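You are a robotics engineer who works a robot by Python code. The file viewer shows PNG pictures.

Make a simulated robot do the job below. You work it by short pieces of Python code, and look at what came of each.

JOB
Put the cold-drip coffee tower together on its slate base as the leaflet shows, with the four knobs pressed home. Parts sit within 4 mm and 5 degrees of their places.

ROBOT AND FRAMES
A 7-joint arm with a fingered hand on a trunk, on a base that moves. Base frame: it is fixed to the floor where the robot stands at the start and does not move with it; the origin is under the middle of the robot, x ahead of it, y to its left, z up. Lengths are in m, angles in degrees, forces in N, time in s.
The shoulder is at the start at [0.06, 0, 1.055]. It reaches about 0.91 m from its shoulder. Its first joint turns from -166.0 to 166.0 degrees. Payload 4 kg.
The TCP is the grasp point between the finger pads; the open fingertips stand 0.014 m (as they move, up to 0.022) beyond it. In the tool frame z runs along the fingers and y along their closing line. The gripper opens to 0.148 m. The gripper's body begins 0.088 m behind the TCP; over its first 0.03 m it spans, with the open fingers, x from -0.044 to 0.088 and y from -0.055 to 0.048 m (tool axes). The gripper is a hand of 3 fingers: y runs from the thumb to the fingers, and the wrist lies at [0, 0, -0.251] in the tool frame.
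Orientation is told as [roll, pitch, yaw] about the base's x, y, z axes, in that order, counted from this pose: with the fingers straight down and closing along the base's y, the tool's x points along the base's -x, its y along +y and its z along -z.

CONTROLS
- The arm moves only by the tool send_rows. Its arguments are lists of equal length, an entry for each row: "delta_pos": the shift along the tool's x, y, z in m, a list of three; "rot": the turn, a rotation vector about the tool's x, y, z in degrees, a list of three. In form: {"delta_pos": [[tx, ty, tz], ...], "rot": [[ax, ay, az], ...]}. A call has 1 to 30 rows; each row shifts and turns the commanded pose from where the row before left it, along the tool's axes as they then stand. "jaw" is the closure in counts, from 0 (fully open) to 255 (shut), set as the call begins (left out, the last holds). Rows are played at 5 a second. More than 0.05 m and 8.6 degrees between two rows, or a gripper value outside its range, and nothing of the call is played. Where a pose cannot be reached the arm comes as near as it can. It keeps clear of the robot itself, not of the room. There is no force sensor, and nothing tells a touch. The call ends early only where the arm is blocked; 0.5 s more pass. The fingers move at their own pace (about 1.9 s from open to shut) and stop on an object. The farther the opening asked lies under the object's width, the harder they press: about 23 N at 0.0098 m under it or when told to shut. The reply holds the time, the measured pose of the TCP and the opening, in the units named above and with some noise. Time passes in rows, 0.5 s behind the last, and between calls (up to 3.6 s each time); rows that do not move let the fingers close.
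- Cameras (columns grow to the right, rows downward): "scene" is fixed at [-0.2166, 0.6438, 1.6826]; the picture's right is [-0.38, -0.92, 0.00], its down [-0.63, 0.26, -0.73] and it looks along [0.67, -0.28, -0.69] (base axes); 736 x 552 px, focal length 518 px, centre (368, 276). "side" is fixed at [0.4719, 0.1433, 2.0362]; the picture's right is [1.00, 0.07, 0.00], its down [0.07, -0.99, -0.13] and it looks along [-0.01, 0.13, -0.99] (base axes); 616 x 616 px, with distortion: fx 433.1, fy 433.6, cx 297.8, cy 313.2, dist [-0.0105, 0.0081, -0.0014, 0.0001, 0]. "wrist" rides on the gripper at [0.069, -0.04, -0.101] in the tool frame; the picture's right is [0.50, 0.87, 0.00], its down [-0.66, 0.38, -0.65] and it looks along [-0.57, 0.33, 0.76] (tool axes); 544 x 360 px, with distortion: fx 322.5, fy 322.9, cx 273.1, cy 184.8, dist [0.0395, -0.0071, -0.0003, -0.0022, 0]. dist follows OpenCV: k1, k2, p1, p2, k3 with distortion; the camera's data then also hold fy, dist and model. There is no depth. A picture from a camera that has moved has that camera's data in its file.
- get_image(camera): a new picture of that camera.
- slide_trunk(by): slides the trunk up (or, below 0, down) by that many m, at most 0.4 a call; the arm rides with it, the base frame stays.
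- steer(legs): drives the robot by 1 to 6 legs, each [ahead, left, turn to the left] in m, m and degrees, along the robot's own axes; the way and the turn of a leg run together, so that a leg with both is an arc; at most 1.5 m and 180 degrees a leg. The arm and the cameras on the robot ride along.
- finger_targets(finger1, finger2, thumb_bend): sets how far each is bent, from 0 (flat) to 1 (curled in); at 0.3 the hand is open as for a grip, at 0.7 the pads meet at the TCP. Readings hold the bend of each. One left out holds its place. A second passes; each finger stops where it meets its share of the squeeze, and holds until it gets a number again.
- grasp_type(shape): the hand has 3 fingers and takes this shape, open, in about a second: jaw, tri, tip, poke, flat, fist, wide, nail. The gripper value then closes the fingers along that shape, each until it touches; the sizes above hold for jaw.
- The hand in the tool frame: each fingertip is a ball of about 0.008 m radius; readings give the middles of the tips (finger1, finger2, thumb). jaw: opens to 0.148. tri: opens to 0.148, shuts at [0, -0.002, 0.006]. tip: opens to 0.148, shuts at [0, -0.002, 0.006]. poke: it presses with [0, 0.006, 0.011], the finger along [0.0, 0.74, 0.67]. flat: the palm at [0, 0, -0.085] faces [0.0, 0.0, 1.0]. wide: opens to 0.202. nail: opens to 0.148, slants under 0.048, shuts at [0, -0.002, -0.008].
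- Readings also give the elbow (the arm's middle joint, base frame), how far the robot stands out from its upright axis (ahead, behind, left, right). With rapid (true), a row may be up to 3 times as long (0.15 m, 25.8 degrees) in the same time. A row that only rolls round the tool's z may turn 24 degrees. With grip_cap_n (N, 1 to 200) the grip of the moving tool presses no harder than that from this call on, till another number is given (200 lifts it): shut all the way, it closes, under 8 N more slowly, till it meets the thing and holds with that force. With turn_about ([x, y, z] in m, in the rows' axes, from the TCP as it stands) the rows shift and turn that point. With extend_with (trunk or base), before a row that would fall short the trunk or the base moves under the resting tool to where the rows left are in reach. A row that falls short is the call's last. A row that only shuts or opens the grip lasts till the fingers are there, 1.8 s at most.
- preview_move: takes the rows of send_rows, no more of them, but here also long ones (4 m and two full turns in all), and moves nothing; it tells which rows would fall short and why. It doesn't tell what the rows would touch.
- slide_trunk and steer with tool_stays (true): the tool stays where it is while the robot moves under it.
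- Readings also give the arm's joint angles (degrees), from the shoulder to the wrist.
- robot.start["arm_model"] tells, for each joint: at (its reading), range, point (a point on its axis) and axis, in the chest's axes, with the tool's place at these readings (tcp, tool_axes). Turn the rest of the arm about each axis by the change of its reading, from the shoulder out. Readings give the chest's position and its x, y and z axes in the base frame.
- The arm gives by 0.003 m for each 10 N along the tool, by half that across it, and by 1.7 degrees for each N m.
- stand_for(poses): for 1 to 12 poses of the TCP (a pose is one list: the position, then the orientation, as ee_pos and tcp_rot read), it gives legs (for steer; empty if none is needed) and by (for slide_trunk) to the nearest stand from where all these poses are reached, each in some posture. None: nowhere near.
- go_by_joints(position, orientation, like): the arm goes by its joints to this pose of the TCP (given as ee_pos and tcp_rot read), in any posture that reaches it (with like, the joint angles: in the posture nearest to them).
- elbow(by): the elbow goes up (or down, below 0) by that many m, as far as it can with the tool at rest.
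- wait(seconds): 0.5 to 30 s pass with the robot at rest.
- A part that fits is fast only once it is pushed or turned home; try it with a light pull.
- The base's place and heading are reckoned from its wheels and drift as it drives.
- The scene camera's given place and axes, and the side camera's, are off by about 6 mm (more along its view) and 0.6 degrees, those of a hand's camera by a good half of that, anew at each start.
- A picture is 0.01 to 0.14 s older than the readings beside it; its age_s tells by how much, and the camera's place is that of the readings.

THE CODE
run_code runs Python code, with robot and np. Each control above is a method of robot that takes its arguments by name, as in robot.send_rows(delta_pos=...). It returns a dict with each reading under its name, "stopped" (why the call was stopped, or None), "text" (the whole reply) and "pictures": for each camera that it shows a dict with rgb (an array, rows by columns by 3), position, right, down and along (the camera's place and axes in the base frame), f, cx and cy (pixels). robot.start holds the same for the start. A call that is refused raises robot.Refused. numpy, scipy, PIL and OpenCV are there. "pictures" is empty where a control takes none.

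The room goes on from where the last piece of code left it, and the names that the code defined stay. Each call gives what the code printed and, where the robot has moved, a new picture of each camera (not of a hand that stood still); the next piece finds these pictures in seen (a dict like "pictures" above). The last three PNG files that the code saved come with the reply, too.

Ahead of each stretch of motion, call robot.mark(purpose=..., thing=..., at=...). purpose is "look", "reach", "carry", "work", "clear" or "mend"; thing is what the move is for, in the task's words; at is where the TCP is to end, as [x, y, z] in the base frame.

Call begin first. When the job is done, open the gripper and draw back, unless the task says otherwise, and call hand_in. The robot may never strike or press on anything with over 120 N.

Request:
begin()

```text
The code runs in /workdir/runs/start0.
time_s: 0.0
ee_pos: [0.3559, -0.0215, 1.097]
tcp_rot: [0.0, 0.1, 0.0]
width: 0.1476
shape: jaw
bend: [0.3, 0.3, 0.3]
fingertips: [[0.0713, 0.0408, 0.0058], [-0.0711, 0.0412, 0.0055], [-0.0001, -0.0826, 0.0057]]
joint angles: [-86.3, -37.3, -59.3, 114.8, -31.5, 87.0, -55.2]
elbow: [0.0786, -0.1894, 1.3342]
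trunk travel left (down, up): [-0.49, 0.1]
robot x, y, heading: [-0.0019, -0.0012, -0.0]
stands out: [0.439, 0.285, 0.343, 0.271]
chest position: [-0.0002, -0.0001, 1.0547]
chest axes: [[1.0, 0.0, 0.0], [0.0, 1.0, 0.0], [0.0, 0.0, 1.0]]
at 0 s; pictures: scene, wrist, side
```

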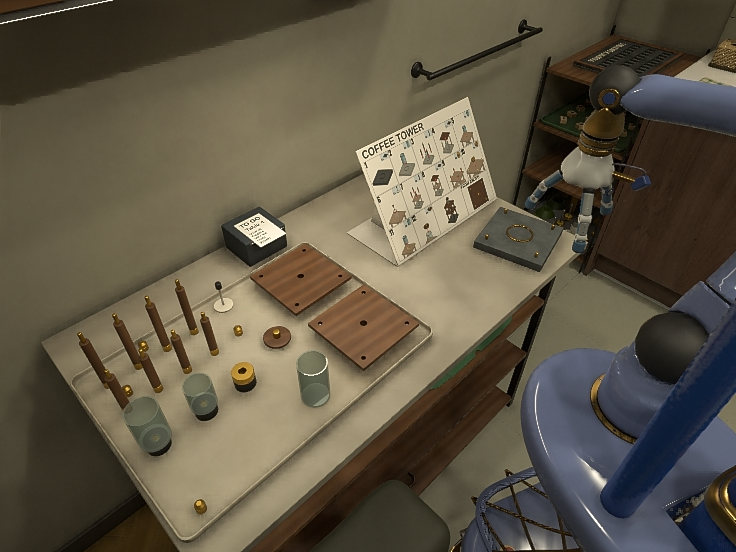

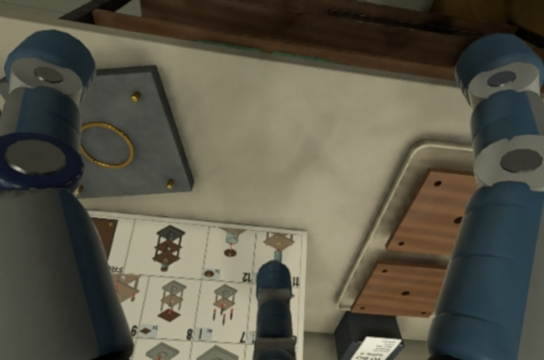

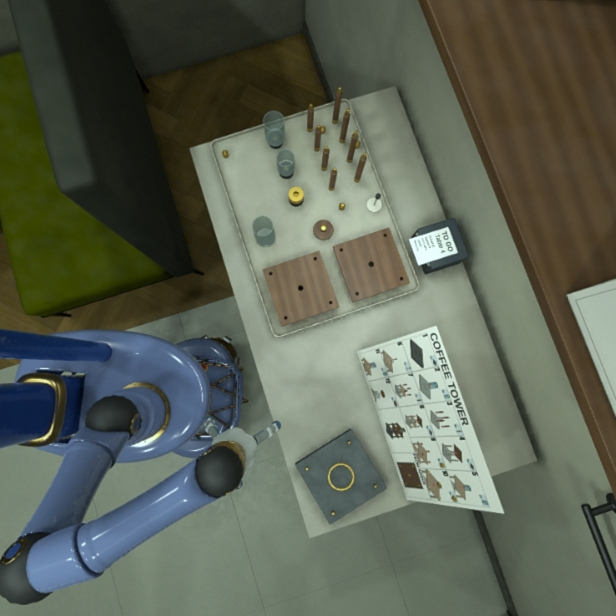

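```python
import numpy as np, cv2, json
from PIL import Image
print(robot.start.keys())
for k,v in robot.start.items():
    if k!='pictures': print(k, v)
for k,p in robot.start['pictures'].items():
    print(k,{a:b for a,b in p.items() if a!='rgb'})
P=robot.start['pictures']
def crop(img,x0,y0,x1,y1,s,name):
    im=Image.fromarray(img[y0:y1,x0:x1]).resize((int((x1-x0)*s),int((y1-y0)*s)),Image.LANCZOS); im.save(name)
crop(P['scene']['rgb'],340,85,510,275,6,'a.png')
crop(P['side']['rgb'],345,315,515,525,5,'b.png')
crop(P['wrist']['rgb'],70,200,330,360,4,'c.png')
```

```text
dict_keys(['stopped', 'text', 'time_s', 'ee_pos', 'tcp_rot', 'width', 'shape', 'bend', 'fingertips', 'joint angles', 'elbow', 'trunk travel left (down, up)', 'robot x, y, heading', 'stands out', 'chest position', 'chest axes', 'pictures', 'arm_model'])
stopped None
text time_s: 0.0
ee_pos: [0.3559, -0.0215, 1.097]
tcp_rot: [0.0, 0.1, 0.0]
width: 0.1476
shape: jaw
bend: [0.3, 0.3, 0.3]
fingertips: [[0.0713, 0.0408, 0.0058], [-0.0711, 0.0412, 0.0055], [-0.0001, -0.0826, 0.0057]]
joint angles: [-86.3, -37.3, -59.3, 114.8, -31.5, 87.0, -55.2]
elbow: [0.0786, -0.1894, 1.3342]
trunk travel left (down, up): [-0.49, 0.1]
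robot x, y, heading: [-0.0019, -0.0012, -0.0]
stands out: [0.439, 0.285, 0.343, 0.271]
chest position: [-0.0002, -0.0001, 1.0547]
chest axes: [[1.0, 0.0, 0.0], [0.0, 1.0, 0.0], [0.0, 0.0, 1.0]]
time_s 0.0
ee_pos [0.3559, -0.0215, 1.097]
tcp_rot [0.0, 0.1, 0.0]
width 0.1476
shape jaw
bend [0.3, 0.3, 0.3]
fingertips [[0.0713, 0.0408, 0.0058], [-0.0711, 0.0412, 0.0055], [-0.0001, -0.0826, 0.0057]]
joint angles [-86.3, -37.3, -59.3, 114.8, -31.5, 87.0, -55.2]
elbow [0.0786, -0.1894, 1.3342]
trunk travel left (down, up) [-0.49, 0.1]
robot x, y, heading [-0.0019, -0.0012, -0.0]
stands out [0.439, 0.285, 0.343, 0.271]
chest position [-0.0002, -0.0001, 1.0547]
chest axes [[1.0, 0.0, 0.0], [0.0, 1.0, 0.0], [0.0, 0.0, 1.0]]
arm_model {'at': [-86.27, -37.28, -59.35, 114.77, -31.45, 86.96, -55.18], 'range': [[-164.0, 164.0], [-84.0, 118.0], [-147.0, 147.0], [2.0, 147.0], [-164.0, 164.0], [-115.0, 115.0], [-172.0, 172.0]], 'point': [[0.06, 0.0, -0.1617], [0.06, 0.0, 0.0002], [0.056, -0.061, 0.0805], [0.079, -0.1907, 0.2793], [0.1761, -0.1464, 0.3049], [0.3564, -0.0211, 0.2933], [0.3564, -0.0211, 0.2233]], 'axis': [[0.0, 0.0, -1.0], [-0.9979, 0.0651, 0.0], [-0.0394, -0.6044, 0.7957], [-0.4642, 0.7162, 0.521], [0.8199, 0.57, -0.053], [-0.5708, 0.8211, 0.0], [0.0, 0.0, -1.0]], 'slides': [False, False, False, False, False, False, False], 'tcp': [0.3564, -0.0211, 0.0426], 'tool_axes': [[-1.0, 0.0001, 0.0], [0.0001, 1.0, 0.0], [0.0, 0.0, -1.0]]}
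scene {'position': array([-0.2166,  0.6438,  1.6826]), 'right': array([-0.381 , -0.9246,  0.    ]), 'down': array([-0.6347,  0.2615, -0.7272]), 'along': array([ 0.6723, -0.277 , -0.6864]), 'f': 518.2, 'cx': 368.0, 'cy': 276.0, 'age_s': 0.114}
wrist {'position': array([ 0.2869, -0.0603,  1.1988]), 'right': array([-5.001e-01,  8.660e-01, -1.000e-04]), 'down': array([0.6552, 0.3784, 0.6538]), 'along': array([ 0.5662,  0.3268, -0.7566]), 'f': 322.5, 'cx': 273.1, 'cy': 184.8, 'fy': 322.9, 'dist': array([ 0.0395, -0.0071, -0.0003, -0.0022,  0.    ]), 'model': 'radial', 'age_s': 0.021}
side {'position': array([0.4719, 0.1433, 2.0362]), 'right': array([0.9978, 0.0664, 0.    ]), 'down': array([ 0.0659, -0.9893, -0.1302]), 'along': array([-0.0086,  0.1299, -0.9915]), 'f': 433.1, 'cx': 297.8, 'cy': 313.2, 'fy': 433.6, 'dist': array([-0.0105,  0.0081, -0.0014,  0.0001,  0.    ]), 'model': 'radial', 'age_s': 0.073}
at 0 s; pictures: a.png, b.png, c.png
```

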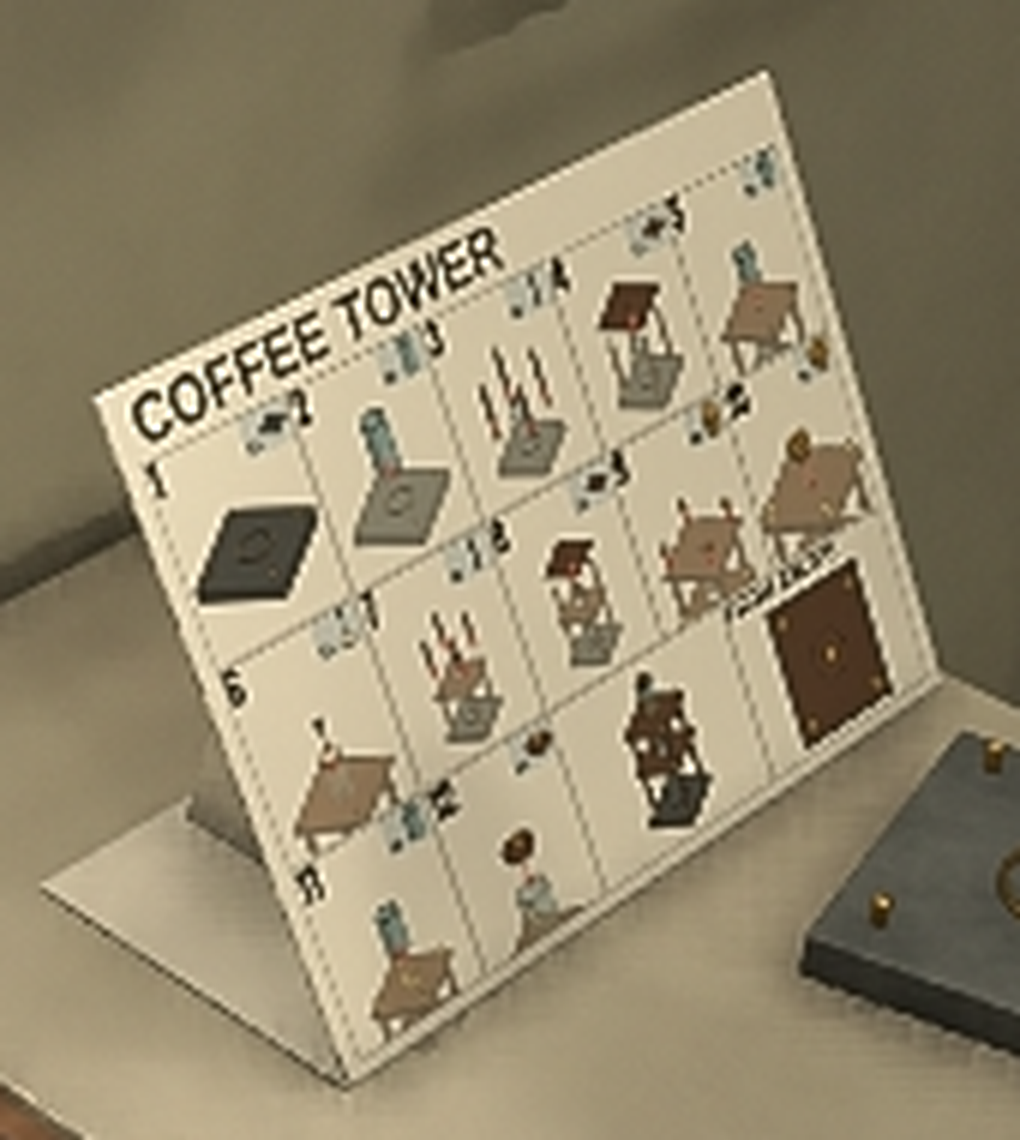

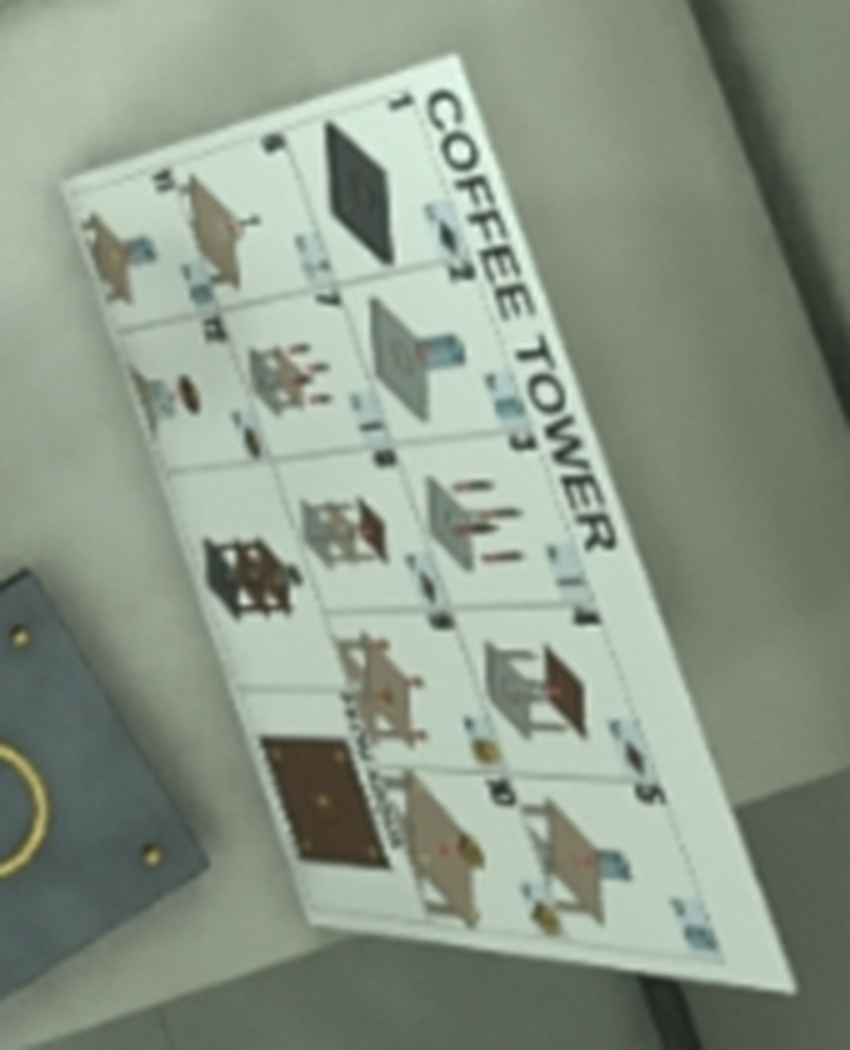

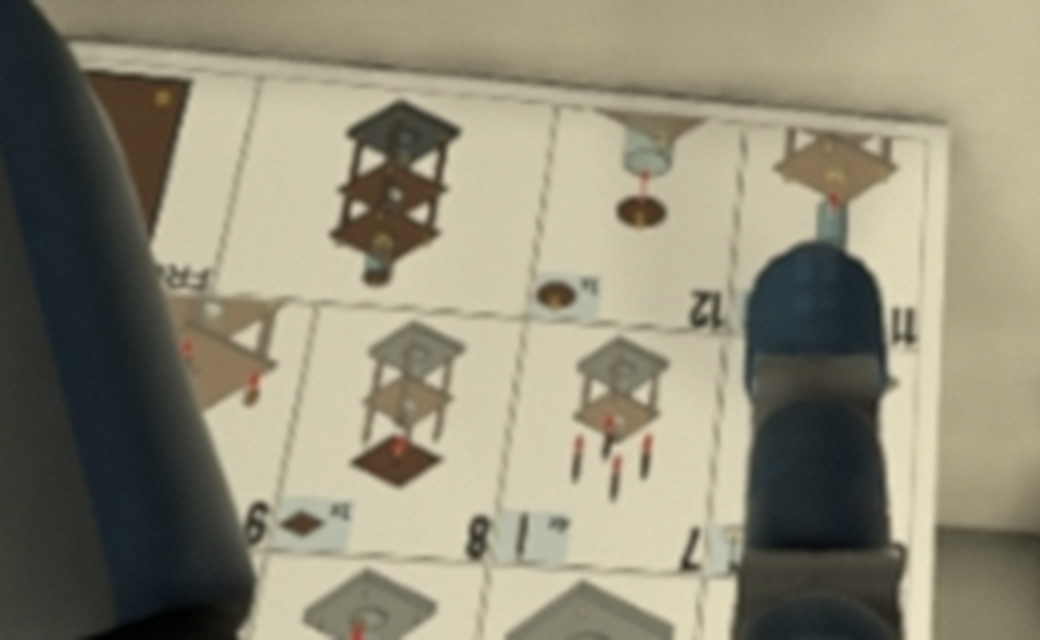

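```python
def grab(cam,n=6):
    ims=[];p=None
    for i in range(n):
        r=robot.get_image(camera=cam); p=r['pictures'][cam]; ims.append(p['rgb'].astype(np.float32))
    p=dict(p); p['rgb']=np.clip(np.mean(ims,0)+.5,0,255).astype(np.uint8); p['t']=r.get('time_s')
    return p
S0=grab('scene',8); D0=grab('side',8); W0=grab('wrist',6)
print(S0['t'],D0['t'],W0['t'])
crop(S0['rgb'],60,260,260,470,5,'a.png')
crop(S0['rgb'],200,230,440,420,5,'b.png')
crop(D0['rgb'],200,75,430,345,4.5,'c.png')
```

```text
None None None
at 0 s; pictures: a.png, b.png, c.png
```

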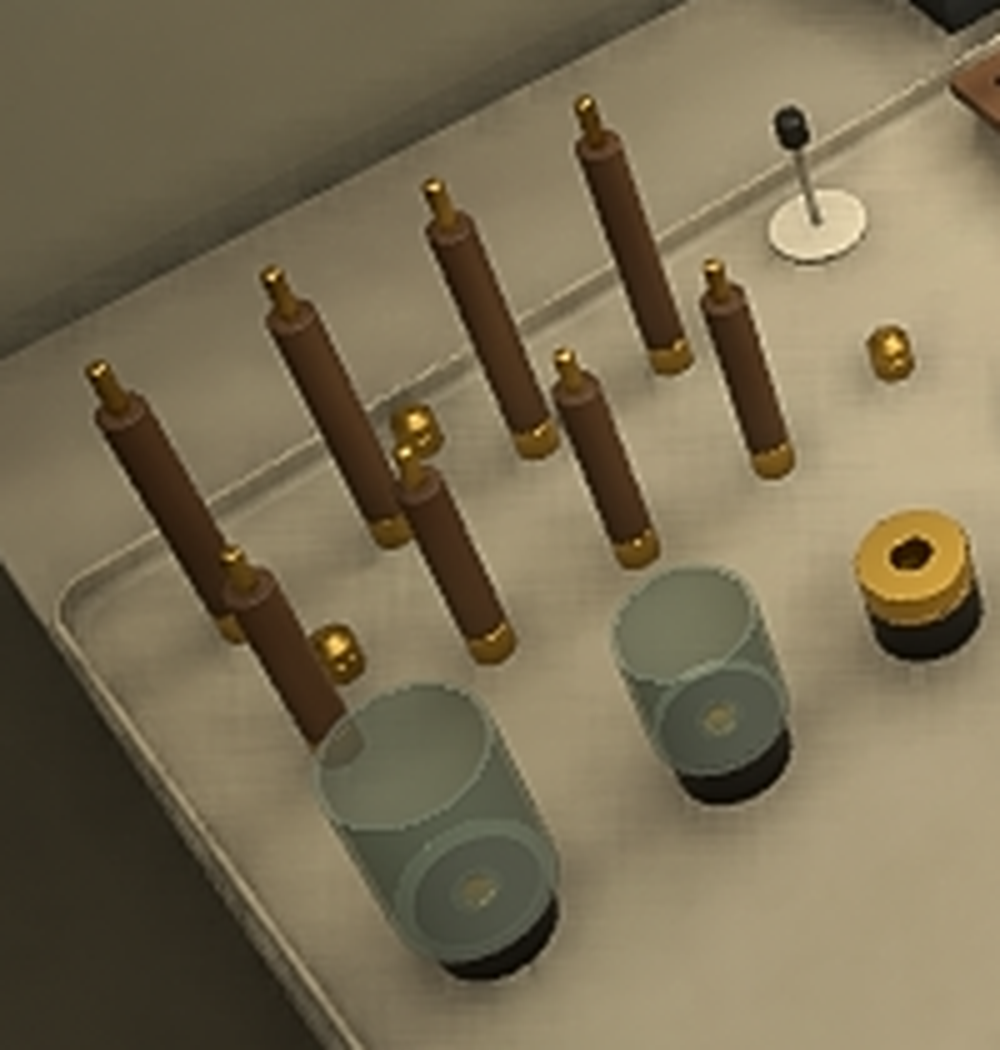

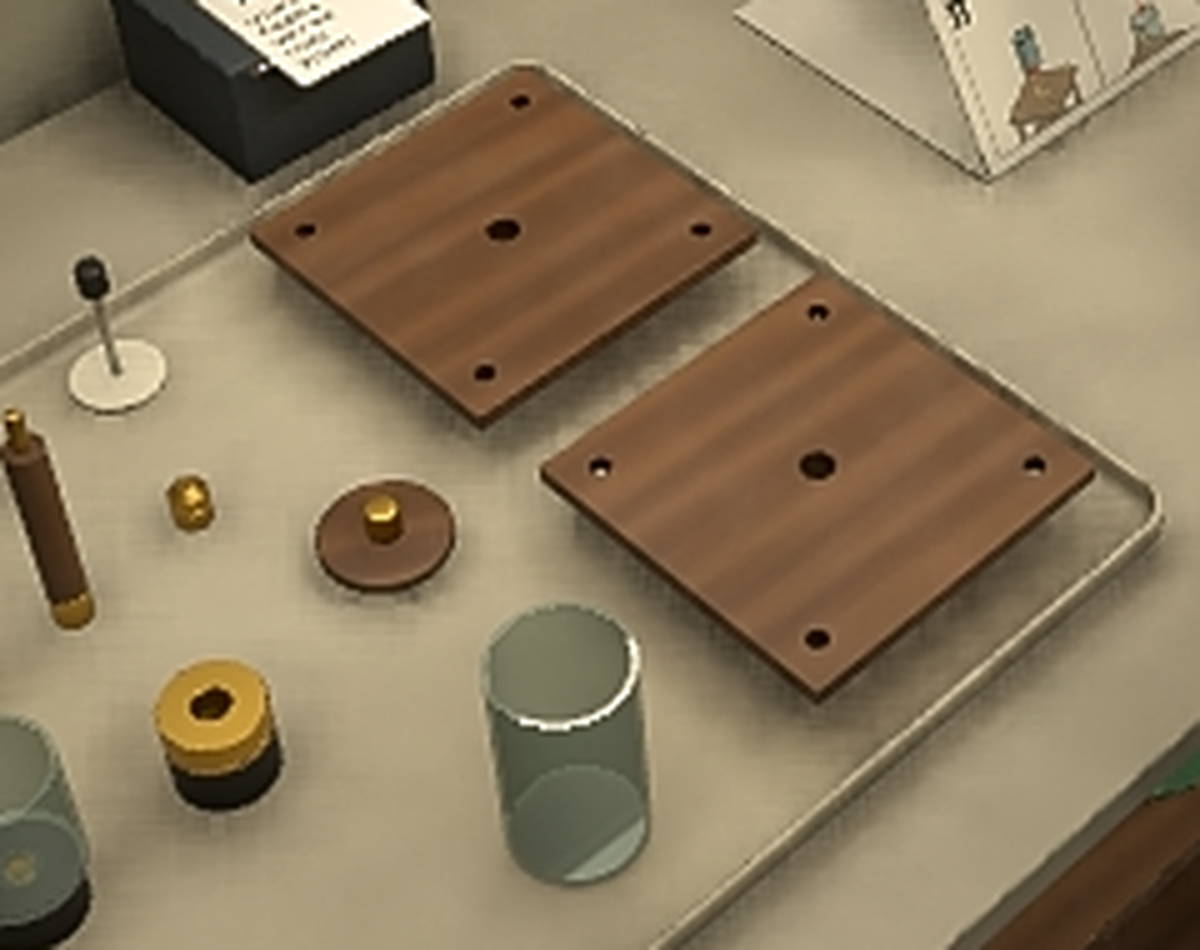

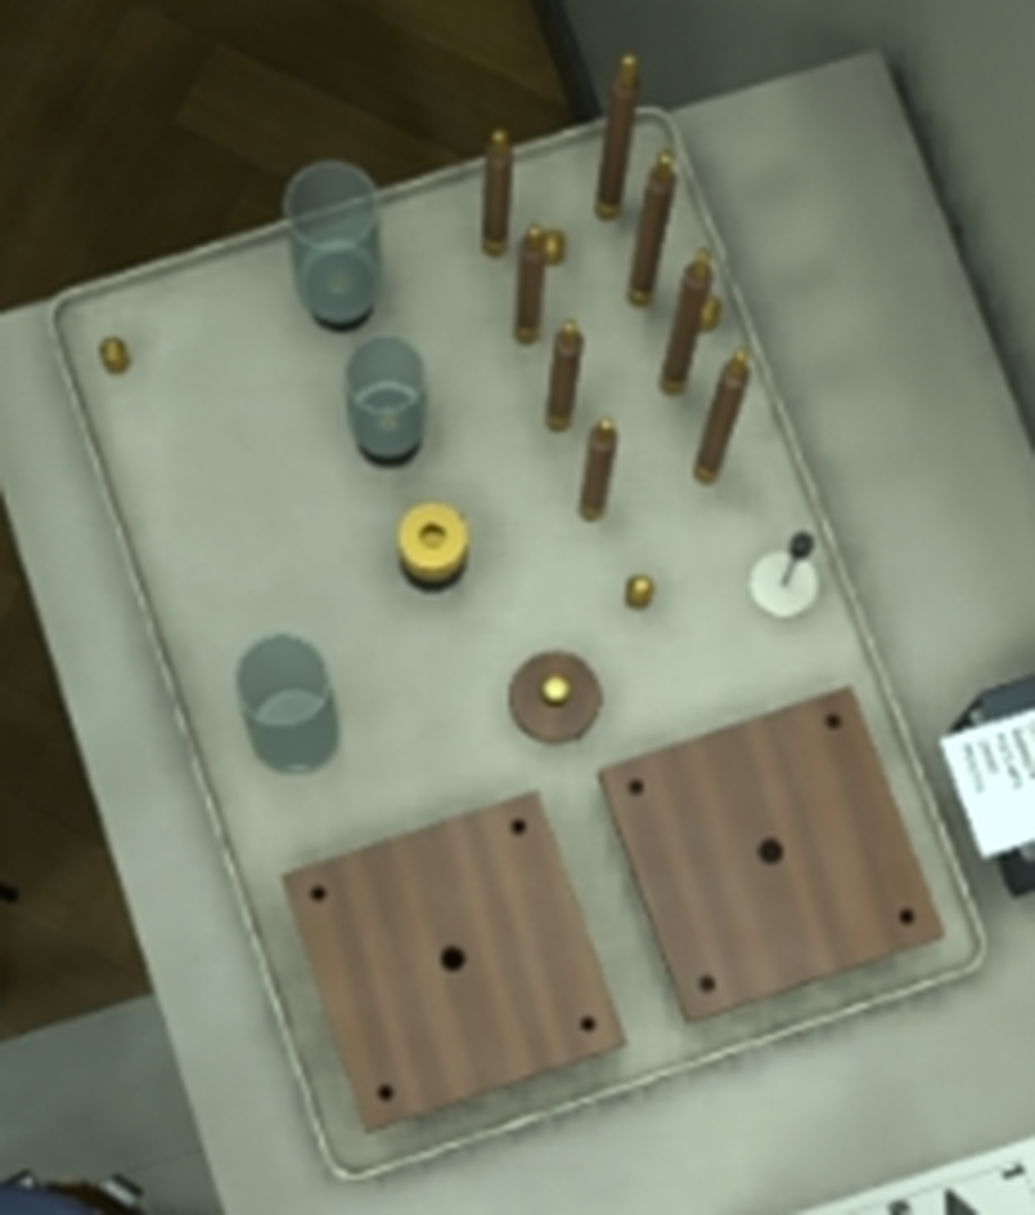

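```python
def Kd(p):
    K=np.array([[p['f'],0,p['cx']],[0,p.get('fy',p['f']),p['cy']],[0,0,1.]])
    d=np.array(p.get('dist',np.zeros(5)),float); return K,d
def Rc(p):
    R=np.array([p['right'],p['down'],p['along']],float); u,s,vt=np.linalg.svd(R); return u@vt
def ray(p,uv):
    K,d=Kd(p); n=cv2.undistortPoints(np.array(uv,float).reshape(-1,1,2),K,d).reshape(-1,2)
    v=np.c_[n,np.ones(len(n))]@Rc(p); v/=np.linalg.norm(v,axis=1)[:,None]
    return v if np.ndim(uv)>1 else v[0]
def proj(p,X):
    K,d=Kd(p); X=np.array(X,float); Y=(X.reshape(-1,3)-p['position'])@Rc(p).T
    uv=cv2.projectPoints(Y,np.zeros(3),np.zeros(3),K,d)[0].reshape(-1,2)
    return uv if X.ndim>1 else uv[0]
def onz(p,uv,z):
    v=ray(p,uv); t=(z-p['position'][2])/v[...,2]; return p['position']+v*np.asarray(t)[...,None]
def tri(obs):
    A=np.zeros((3,3));b=np.zeros(3)
    for p,uv in obs:
        v=ray(p,uv);M=np.eye(3)-np.outer(v,v);A+=M;b+=M@p['position']
    X=np.linalg.solve(A,b)
    return X,[np.round(proj(p,X)-uv,2) for p,uv in obs]
def rect(p,q,name,W=1400,H=1000):
    M=cv2.getPerspectiveTransform(np.float32(q),np.float32([[0,0],[W,0],[W,H],[0,H]]))
    o=cv2.warpPerspective(p['rgb'],M,(W,H),flags=cv2.INTER_CUBIC); Image.fromarray(o).save(name); return o
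qs=np.array([[95,400],[768,70],[942,675],[347,1090]])/6+[340,85]-.5
qd=np.array([[460,55],[797,993],[312,923],[62,182]])/5+[345,315]-.5
o1=rect(S0,qs,'a.png'); o2=rect(D0,qd,'b.png')
for a,b in zip(qs,qd): print(tri([(S0,a),(D0,b)]))
crop(S0['rgb'],460,195,580,285,8,'c.png')
```

```text
(array([0.77600156, 0.26410115, 1.07335746]), [array([0.88, 0.26]), array([ 0.54, -0.78])])
(array([ 0.93102829, -0.12510766,  1.07320731]), [array([1.6, 0.2]), array([ 1.2 , -1.65])])
(array([ 0.78965205, -0.17663443,  0.82204269]), [array([1.59, 0.15]), array([ 1.02, -1.36])])
(array([0.63595036, 0.21030588, 0.8153427 ]), [array([1.23, 0.26]), array([ 0.66, -0.89])])
at 0 s; pictures: a.png, b.png, c.png
```

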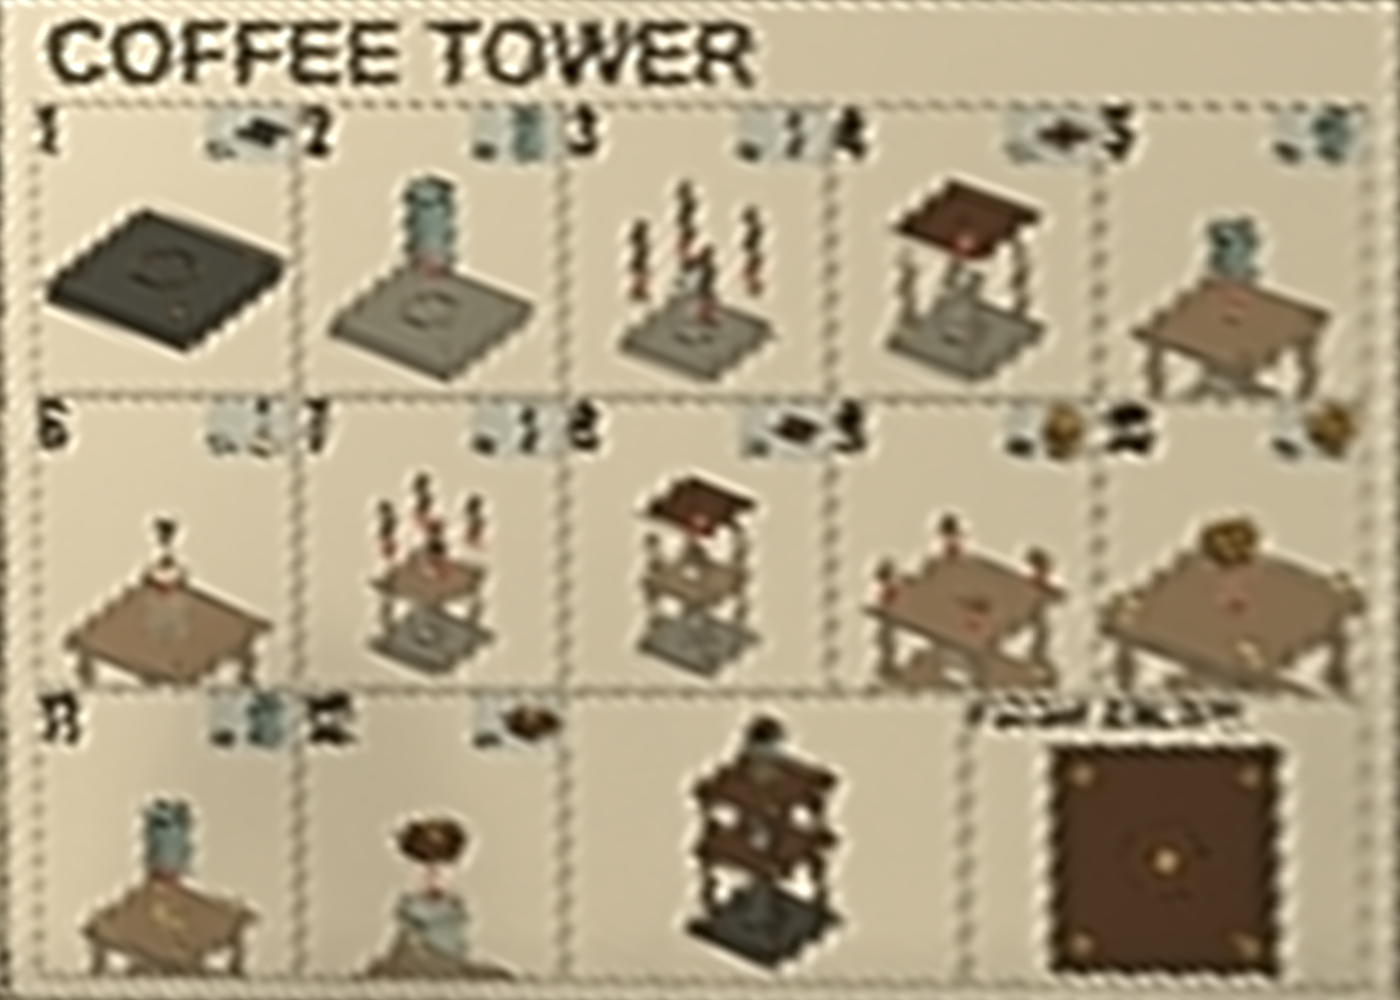

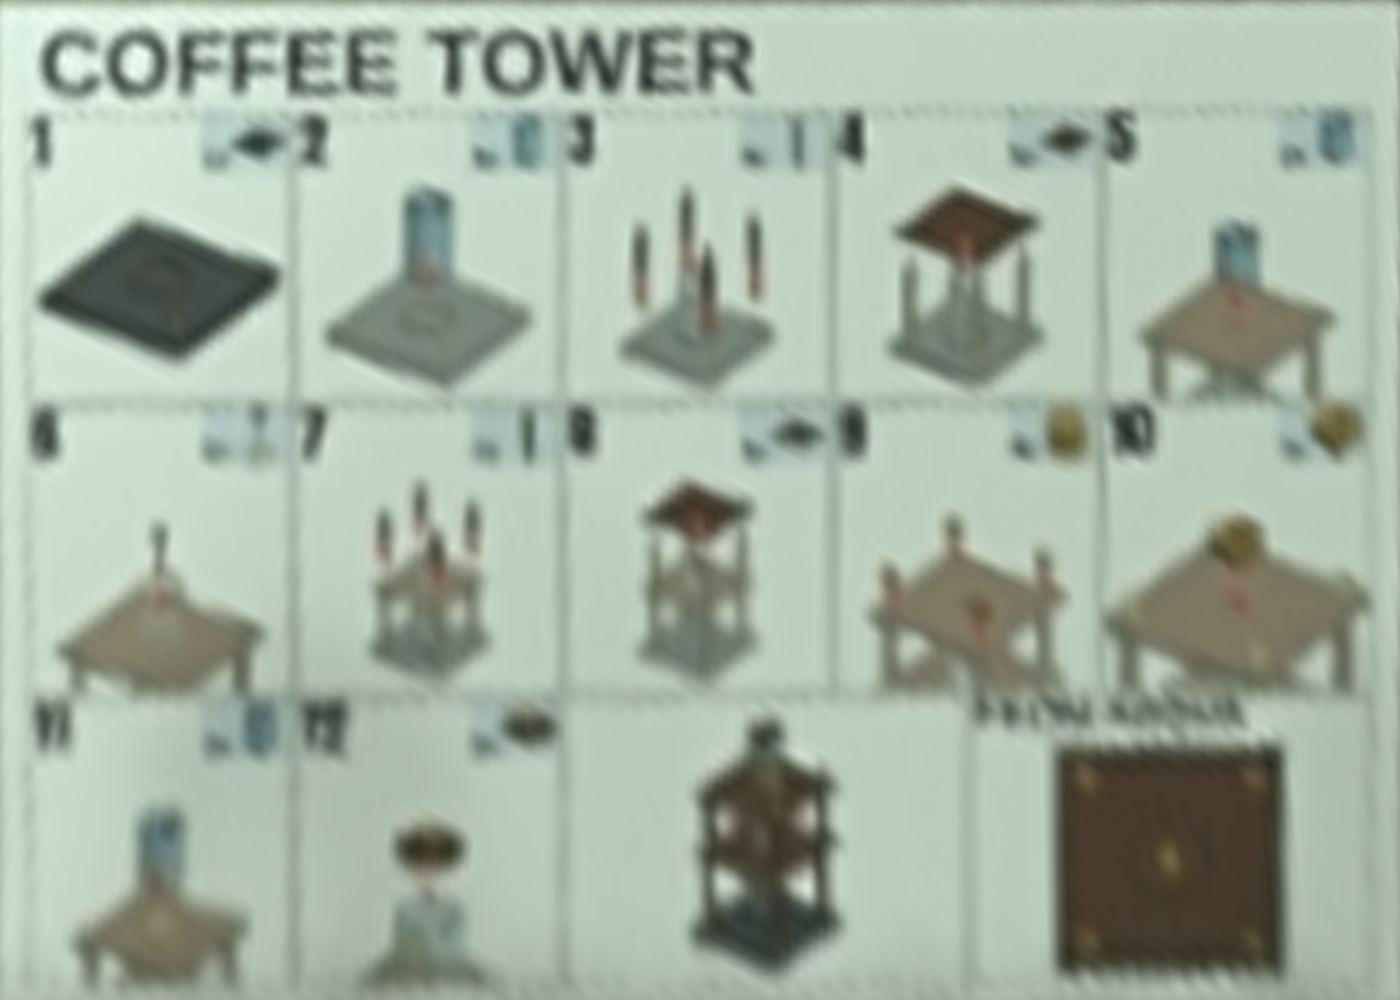

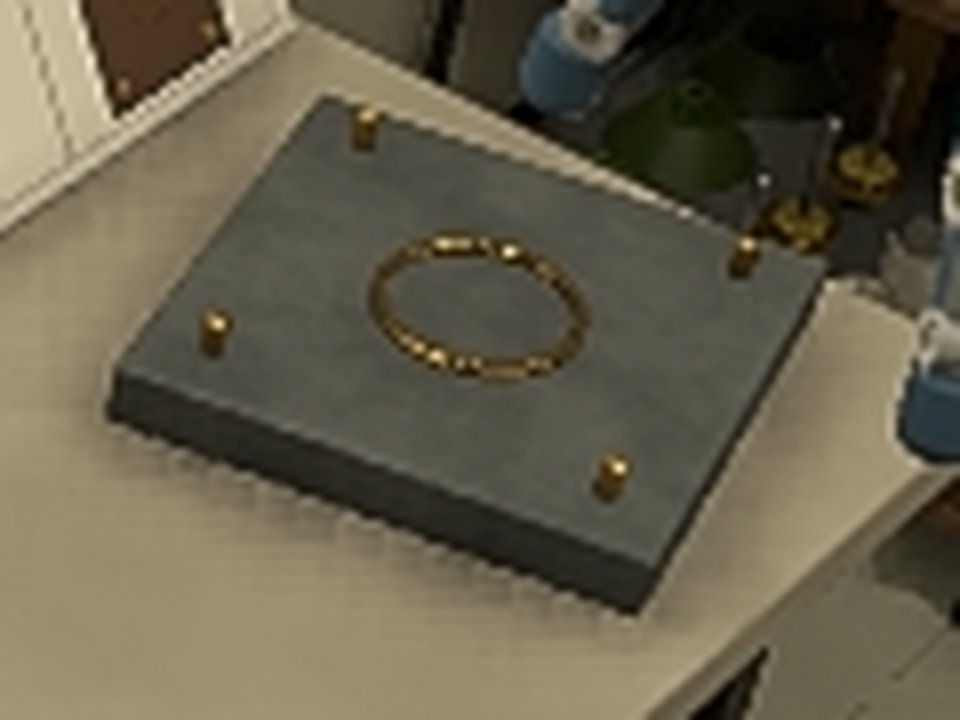

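```python
np.set_printoptions(precision=4,suppress=True,linewidth=160)
def U(x0,y0,s): return lambda x,y: np.array([x0+x/s-.5,y0+y/s-.5])
a=U(60,260,5); b=U(200,230,5); c=U(200,75,4.5); e=U(460,195,8)
F={'L1':(a(98,370),c(628,63)),'L2':(a(272,275),c(665,160)),'L3':(a(433,187),c(702,258)),'L4':(a(585,105),c(740,358)),
'S1':(a(232,555),c(499,137)),'S2':(a(405,452),c(534,233)),'S3':(a(565,357),c(569,329)),'S4':(a(714,268),c(605,427)),
'fk':(a(791,124),c(801,544)),'fd':(a(818,225),c(784,584)),'k1':(a(891,352),c(639,591)),'k2':(a(417,430),c(706,313)),'k3':(a(338,653),c(551,246)),
'k4':(np.array([200.5,506.]),c(115,354)),
'valve':(a(912,553),c(433,534)),'lid':(b(382,510),c(555,688)),
'Bc':(b(503,230),c(770,851)),'B1':(b(305,230),c(833,721)),'B2':(b(520,101),c(907,916)),'B3':(b(701,229),c(707,984)),'B4':(b(485,373),c(636,787)),
'Ac':(b(817,465),c(453,958)),'A1':(b(600,465),c(518,826)),'A2':(b(818,312),c(588,1024)),'A3':(b(1034,464),c(385,1092)),'A4':(b(817,638),c(318,893)),
'car_top':(b(561,665),c(284,680)),'car_bot':(b(578,823),c(296,731)),'sm_top':(a(686,624),c(386,372)),'sm_bot':(a(719,718),c(388,420)),
'big_top':(a(404,756),c(332,206)),'big_bot':(a(477,891),c(339,284))}
for k,(u,v) in F.items(): print(k,*tri([(S0,u),(D0,v)]))
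crop(D0['rgb'],285,420,395,530,9,'a.png')
crop(W0['rgb'],60,50,210,210,6,'b.png')
crop(W0['rgb'],330,130,490,330,5,'c.png')
```

```text
L1 [0.5323 0.889  0.9762] [array([0.65, 0.2 ]), array([ 0.15, -0.44])]
L2 [0.5573 0.8295 0.9759] [array([0.69, 0.23]), array([ 0.18, -0.48])]
L3 [0.582  0.7703 0.9756] [array([0.79, 0.27]), array([ 0.24, -0.57])]
L4 [0.6071 0.7108 0.9748] [array([0.81, 0.28]), array([ 0.28, -0.6 ])]
S1 [0.4589 0.8581 0.9436] [array([0.46, 0.13]), array([ 0.11, -0.29])]
S2 [0.4838 0.7984 0.9429] [array([0.6 , 0.18]), array([ 0.16, -0.4 ])]
S3 [0.5084 0.7392 0.9424] [array([0.65, 0.2 ]), array([ 0.2 , -0.44])]
S4 [0.5335 0.6799 0.9415] [array([0.81, 0.25]), array([ 0.27, -0.56])]
fk [0.661  0.6375 0.8888] [array([0.53, 0.17]), array([ 0.21, -0.4 ])]
fd [0.6619 0.6378 0.8237] [array([0.58, 0.18]), array([ 0.23, -0.43])]
k1 [0.5675 0.6236 0.8307] [array([0.44, 0.13]), array([ 0.16, -0.3 ])]
k2 [0.6013 0.8168 0.8302] [array([0.33, 0.1 ]), array([ 0.1 , -0.23])]
k3 [0.4964 0.8551 0.8321] [array([0.01, 0.  ]), array([ 0.  , -0.01])]
k4 [0.216  0.7601 0.8331] [array([-0.13, -0.03]), array([-0.03,  0.07])]
valve [0.4333 0.6388 0.8636] [array([0.26, 0.07]), array([ 0.09, -0.16])]
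lid [0.5169 0.5501 0.8474] [array([0.63, 0.18]), array([ 0.25, -0.42])]
Bc [0.6567 0.4532 0.8527] [array([0.86, 0.25]), array([ 0.4 , -0.64])]
B1 [0.6922 0.539  0.8526] [array([0.72, 0.23]), array([ 0.32, -0.55])]
B2 [0.7435 0.418  0.8518] [array([0.85, 0.26]), array([ 0.43, -0.67])]
B3 [0.6219 0.3672 0.8527] [array([1.02, 0.27]), array([ 0.5 , -0.74])]
B4 [0.571  0.4879 0.8533] [array([0.73, 0.21]), array([ 0.32, -0.51])]
Ac [0.4645 0.3725 0.8539] [array([1.01, 0.24]), array([ 0.46, -0.65])]
A1 [0.4992 0.4582 0.8545] [array([0.93, 0.24]), array([ 0.4 , -0.62])]
A2 [0.5501 0.3373 0.8531] [array([1.04, 0.25]), array([ 0.5 , -0.72])]
A3 [0.4289 0.287  0.8549] [array([1.23, 0.25]), array([ 0.59, -0.77])]
A4 [0.3785 0.4074 0.8551] [array([1.03, 0.24]), array([ 0.44, -0.62])]
car_top [0.3537 0.5181 0.9237] [array([0.58, 0.15]), array([ 0.22, -0.35])]
car_bot [0.3535 0.5186 0.8238] [array([0.71, 0.18]), array([ 0.27, -0.41])]
sm_top [0.3987 0.721  0.9078] [array([-0.16, -0.05]), array([-0.05,  0.1 ])]
sm_bot [0.3989 0.7211 0.847 ] [array([0.59, 0.16]), array([ 0.17, -0.36])]
big_top [0.3604 0.8123 0.9337] [array([0.15, 0.04]), array([ 0.03, -0.09])]
big_bot [0.3604 0.8121 0.8465] [array([0.54, 0.13]), array([ 0.13, -0.32])]
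at 0 s; pictures: a.png, b.png, c.png
```

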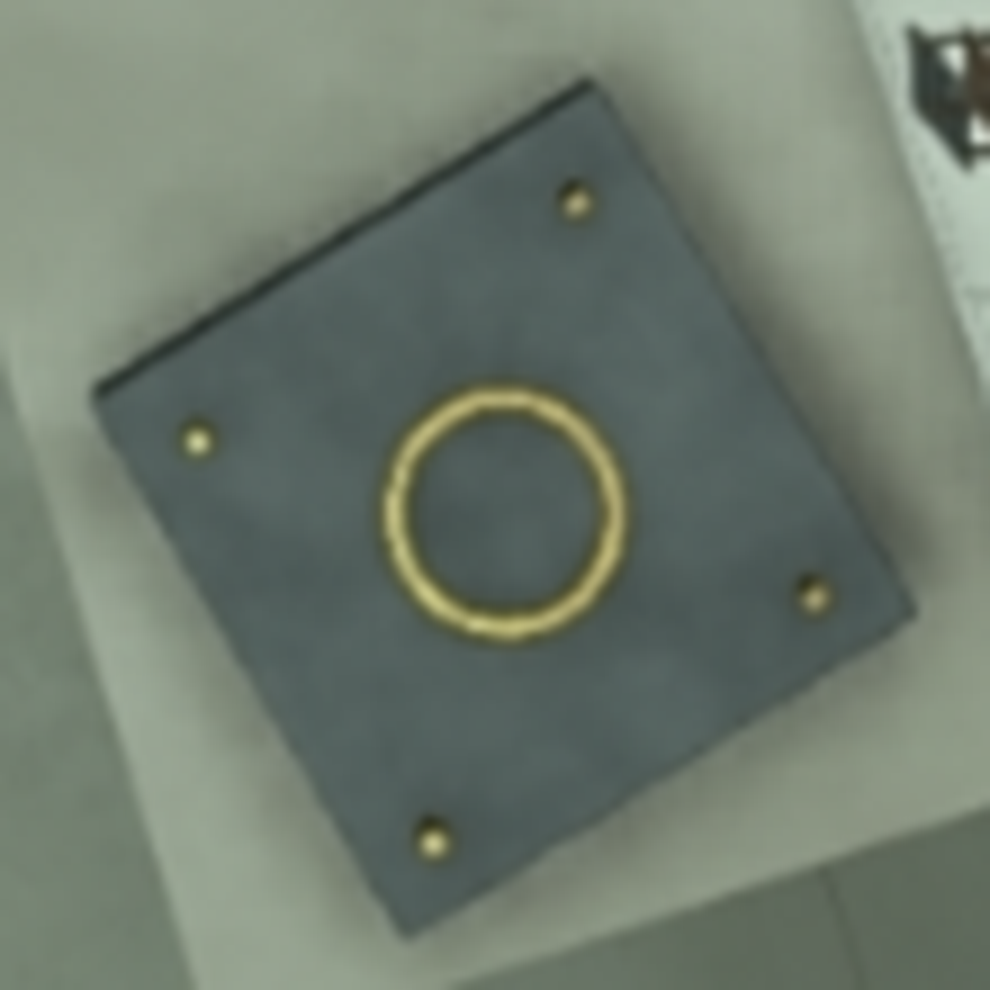

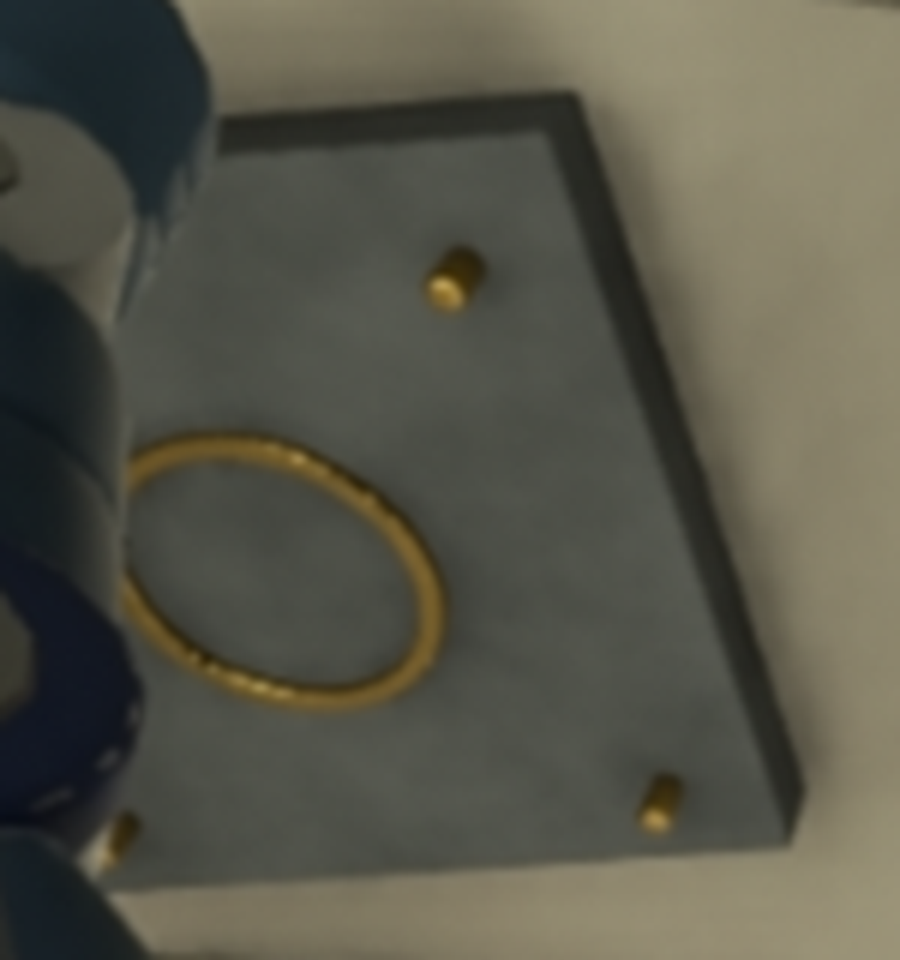

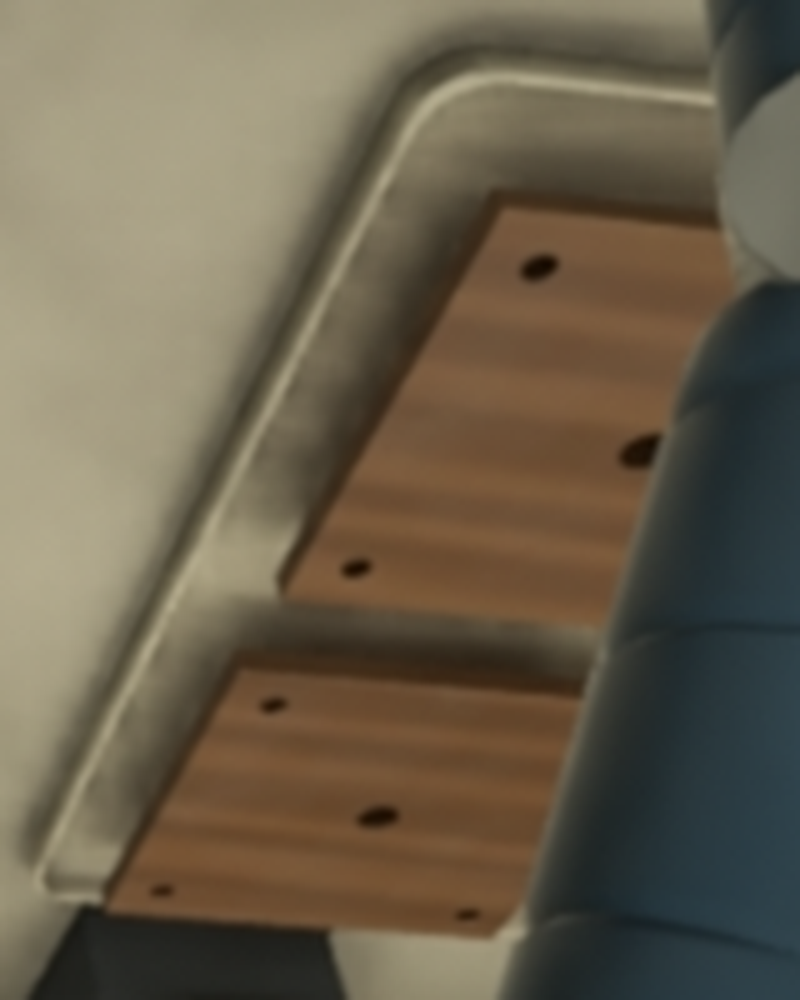

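```python
from scipy.optimize import least_squares
from scipy.spatial.transform import Rotation as Rot
g=U(285,420,9); w1=U(60,50,6); w2=U(330,130,5)
OB={k:{'S':u,'D':v} for k,(u,v) in F.items() if k not in('k2','k3','k4','k1','sm_top','big_top','lid','valve')}
OB.update({'Pa':{'S':e(366,115),'D':g(814,596)},'Pb':{'S':e(216,322),'D':g(576,203),'W':w1(657,817)},'Pc':{'S':e(616,467),'D':g(197,441),'W':w1(448,292)},'Pd':{'S':e(745,248),'D':g(433,843)},
'ring':{'S':e(480,305),'D':g(505,513)},'Ca':{'S':e(328,93),'D':g(920,610)},'Cb':{'S':e(112,370),'D':g(596,88),'W':w1(790,845)},'Cc':{'S':e(657,572),'D':g(93,403),'W':w1(545,130)},'Cd':{'S':e(830,262),'D':g(408,944)},
'Cbb':{'S':e(107,415),'W':w1(805,790)},'Ccb':{'S':e(637,615),'W':w1(578,92)}})
for k,uv in {'A3':(539,267),'A2':(356,568),'B3':(273,705),'Bc':(377,817),'B2':(162,890),'B1':(467,914)}.items(): OB[k]['W']=w2(*uv)
for i in range(4): OB['lf%d'%i]={'S':qs[i],'D':qd[i]}
OB['lf3']['W']=U(70,200,4)(948,122)
OB.update({'Ae1':{'S':b(541,468),'D':c(539,791)},'Ae2':{'S':b(818,272),'D':c(626,1043),'W':w2(283,597)},'Ae3':{'S':b(1096,469),'D':c(366,1133),'W':w2(500,206)},'Ae4':{'S':b(817,693),'D':c(282,875)},
'Be1':{'S':b(249,233),'D':c(850,686)},'Be3':{'S':b(758,232),'D':c(689,1021),'W':w2(239,668)},'Be4':{'S':b(481,419),'D':c(599,772)}})
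def adj(p,x):
    q=dict(p); R=Rc(p)@Rot.from_rotvec(x[3:]).as_matrix().T
    q['position']=p['position']+x[:3]; q['right'],q['down'],q['along']=R; return q
cams={'S':S0,'D':D0,'W':W0}; names=list(OB)
X0=np.array([tri([(cams[c_],uv) for c_,uv in OB[k].items()])[0] for k in names])
def res(x):
    cs={'S':adj(S0,x[:6]),'D':adj(D0,x[6:12]),'W':adj(W0,x[12:18])}; X=dict(zip(names,x[18:].reshape(-1,3))); r=[]
    for c_ in cs:
        ks=[k for k in names if c_ in OB[k]]
        r+=list(((proj(cs[c_],np.array([X[k] for k in ks]))-np.array([OB[k][c_] for k in ks]))/0.3).ravel())
    r+=list(x[:3]/.005)+list(x[3:6]/.008)+list(x[6:9]/.005)+list(x[9:12]/.008)+list(x[12:15]/.0025)+list(x[15:18]/.005)
    for grp in (['L1','L2','L3','L4'],['S1','S2','S3','S4'],['Pa','Pb','Pc','Pd'],['Ca','Cb','Cc','Cd'],['Ac','A1','A2','A3','A4','Bc','B1','B2','B3','B4','Ae1','Ae2','Ae3','Ae4','Be1','Be3','Be4'],['lf0','lf1'],['lf2','lf3']):
        z=np.array([X[k][2] for k in grp]); r+=list((z-z.mean())/.0003)
    return np.array(r)
sol=least_squares(res,np.r_[np.zeros(18),X0.ravel()],loss='soft_l1')
print(sol.x[:18].reshape(3,6), np.sqrt(np.mean(sol.fun**2)))
X=dict(zip(names,sol.x[18:].reshape(-1,3)))
for k in names: print(k,X[k])
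xS,xD,xW=sol.x[:6],sol.x[6:12],sol.x[12:18]
S=adj(S0,xS);D=adj(D0,xD)
d=lambda p,q: round(float(np.linalg.norm(X[p]-X[q])),4)
print('pegs',d('Pa','Pb'),d('Pb','Pc'),d('Pc','Pd'),d('Pd','Pa'),'slate',d('Ca','Cb'),d('Cb','Cc'),d('Cc','Cd'),d('Cd','Ca'))
print('A',d('A1','A2'),d('A2','A3'),d('A3','A4'),d('A4','A1'),d('Ae1','Ae2'),d('Ae2','Ae3'),d('Ae3','Ae4'),d('Ae4','Ae1'),'B',d('B1','B2'),d('B2','B3'),d('B3','B4'),d('B4','B1'),d('Be1','Be4'),d('Be4','Be3'))
crop(D0['rgb'],0,130,320,616,2.4,'a.png'); crop(S0['rgb'],250,250,736,552,2.6,'b.png')
```

```text
[[-0.0018 -0.0002  0.0037 -0.0026  0.0022 -0.0056]
 [ 0.0004 -0.0028 -0.0024  0.0011  0.0024  0.0006]
 [ 0.0003  0.0007 -0.0002 -0.0011  0.0029  0.0008]] 0.5709584003918402
L1 [0.5294 0.8832 0.979 ]
L2 [0.5541 0.8237 0.9789]
L3 [0.5785 0.7646 0.9789]
L4 [0.603  0.705  0.9789]
S1 [0.4564 0.8528 0.9457]
S2 [0.4809 0.793  0.9457]
S3 [0.5051 0.7338 0.9456]
S4 [0.5296 0.6746 0.9456]
fk [0.6565 0.6316 0.8926]
fd [0.6572 0.6319 0.8278]
Bc [0.6523 0.448  0.8562]
B1 [0.6877 0.5334 0.8562]
B2 [0.7379 0.4127 0.8561]
B3 [0.6173 0.3625 0.8562]
B4 [0.5671 0.4829 0.8562]
Ac [0.461  0.3681 0.8562]
A1 [0.496  0.4535 0.8562]
A2 [0.5458 0.3329 0.8562]
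A3 [0.4251 0.2828 0.8562]
A4 [0.3756 0.4031 0.8562]
car_top [0.3508 0.5136 0.9258]
car_bot [0.3503 0.5142 0.8262]
sm_bot [0.3958 0.7161 0.8499]
big_bot [0.3576 0.8071 0.8495]
Pa [ 0.6914 -0.1436  0.8553]
Pb [ 0.6164 -0.0371  0.8553]
Pc [ 0.5092 -0.1121  0.8552]
Pd [ 0.5842 -0.2187  0.8552]
ring [ 0.6011 -0.1288  0.8453]
Ca [ 0.7242 -0.1501  0.8411]
Cb [ 0.6225 -0.0051  0.8411]
Cc [ 0.4772 -0.1071  0.8411]
Cd [ 0.5799 -0.2525  0.8411]
Cbb [ 0.6219 -0.0055  0.8215]
Ccb [ 0.477  -0.1062  0.8218]
lf0 [0.7702 0.2595 1.0778]
lf1 [ 0.9228 -0.1277  1.0779]
lf2 [ 0.7843 -0.1816  0.8206]
lf3 [0.6297 0.2063 0.8205]
Ae1 [0.5058 0.4768 0.8561]
Ae2 [0.5695 0.323  0.8562]
Ae3 [0.4152 0.2575 0.856 ]
Ae4 [0.3515 0.4131 0.8561]
Be1 [0.6967 0.5574 0.8561]
Be3 [0.6071 0.338  0.856 ]
Be4 [0.5428 0.4918 0.8561]
pegs 0.1302 0.1309 0.1303 0.1308 slate 0.1771 0.1775 0.1781 0.177
A 0.1305 0.1307 0.13 0.1305 0.1665 0.1676 0.1681 0.1669 B 0.1307 0.1306 0.1304 0.1307 0.1673 0.1667
at 0 s; pictures: a.png, b.png
```

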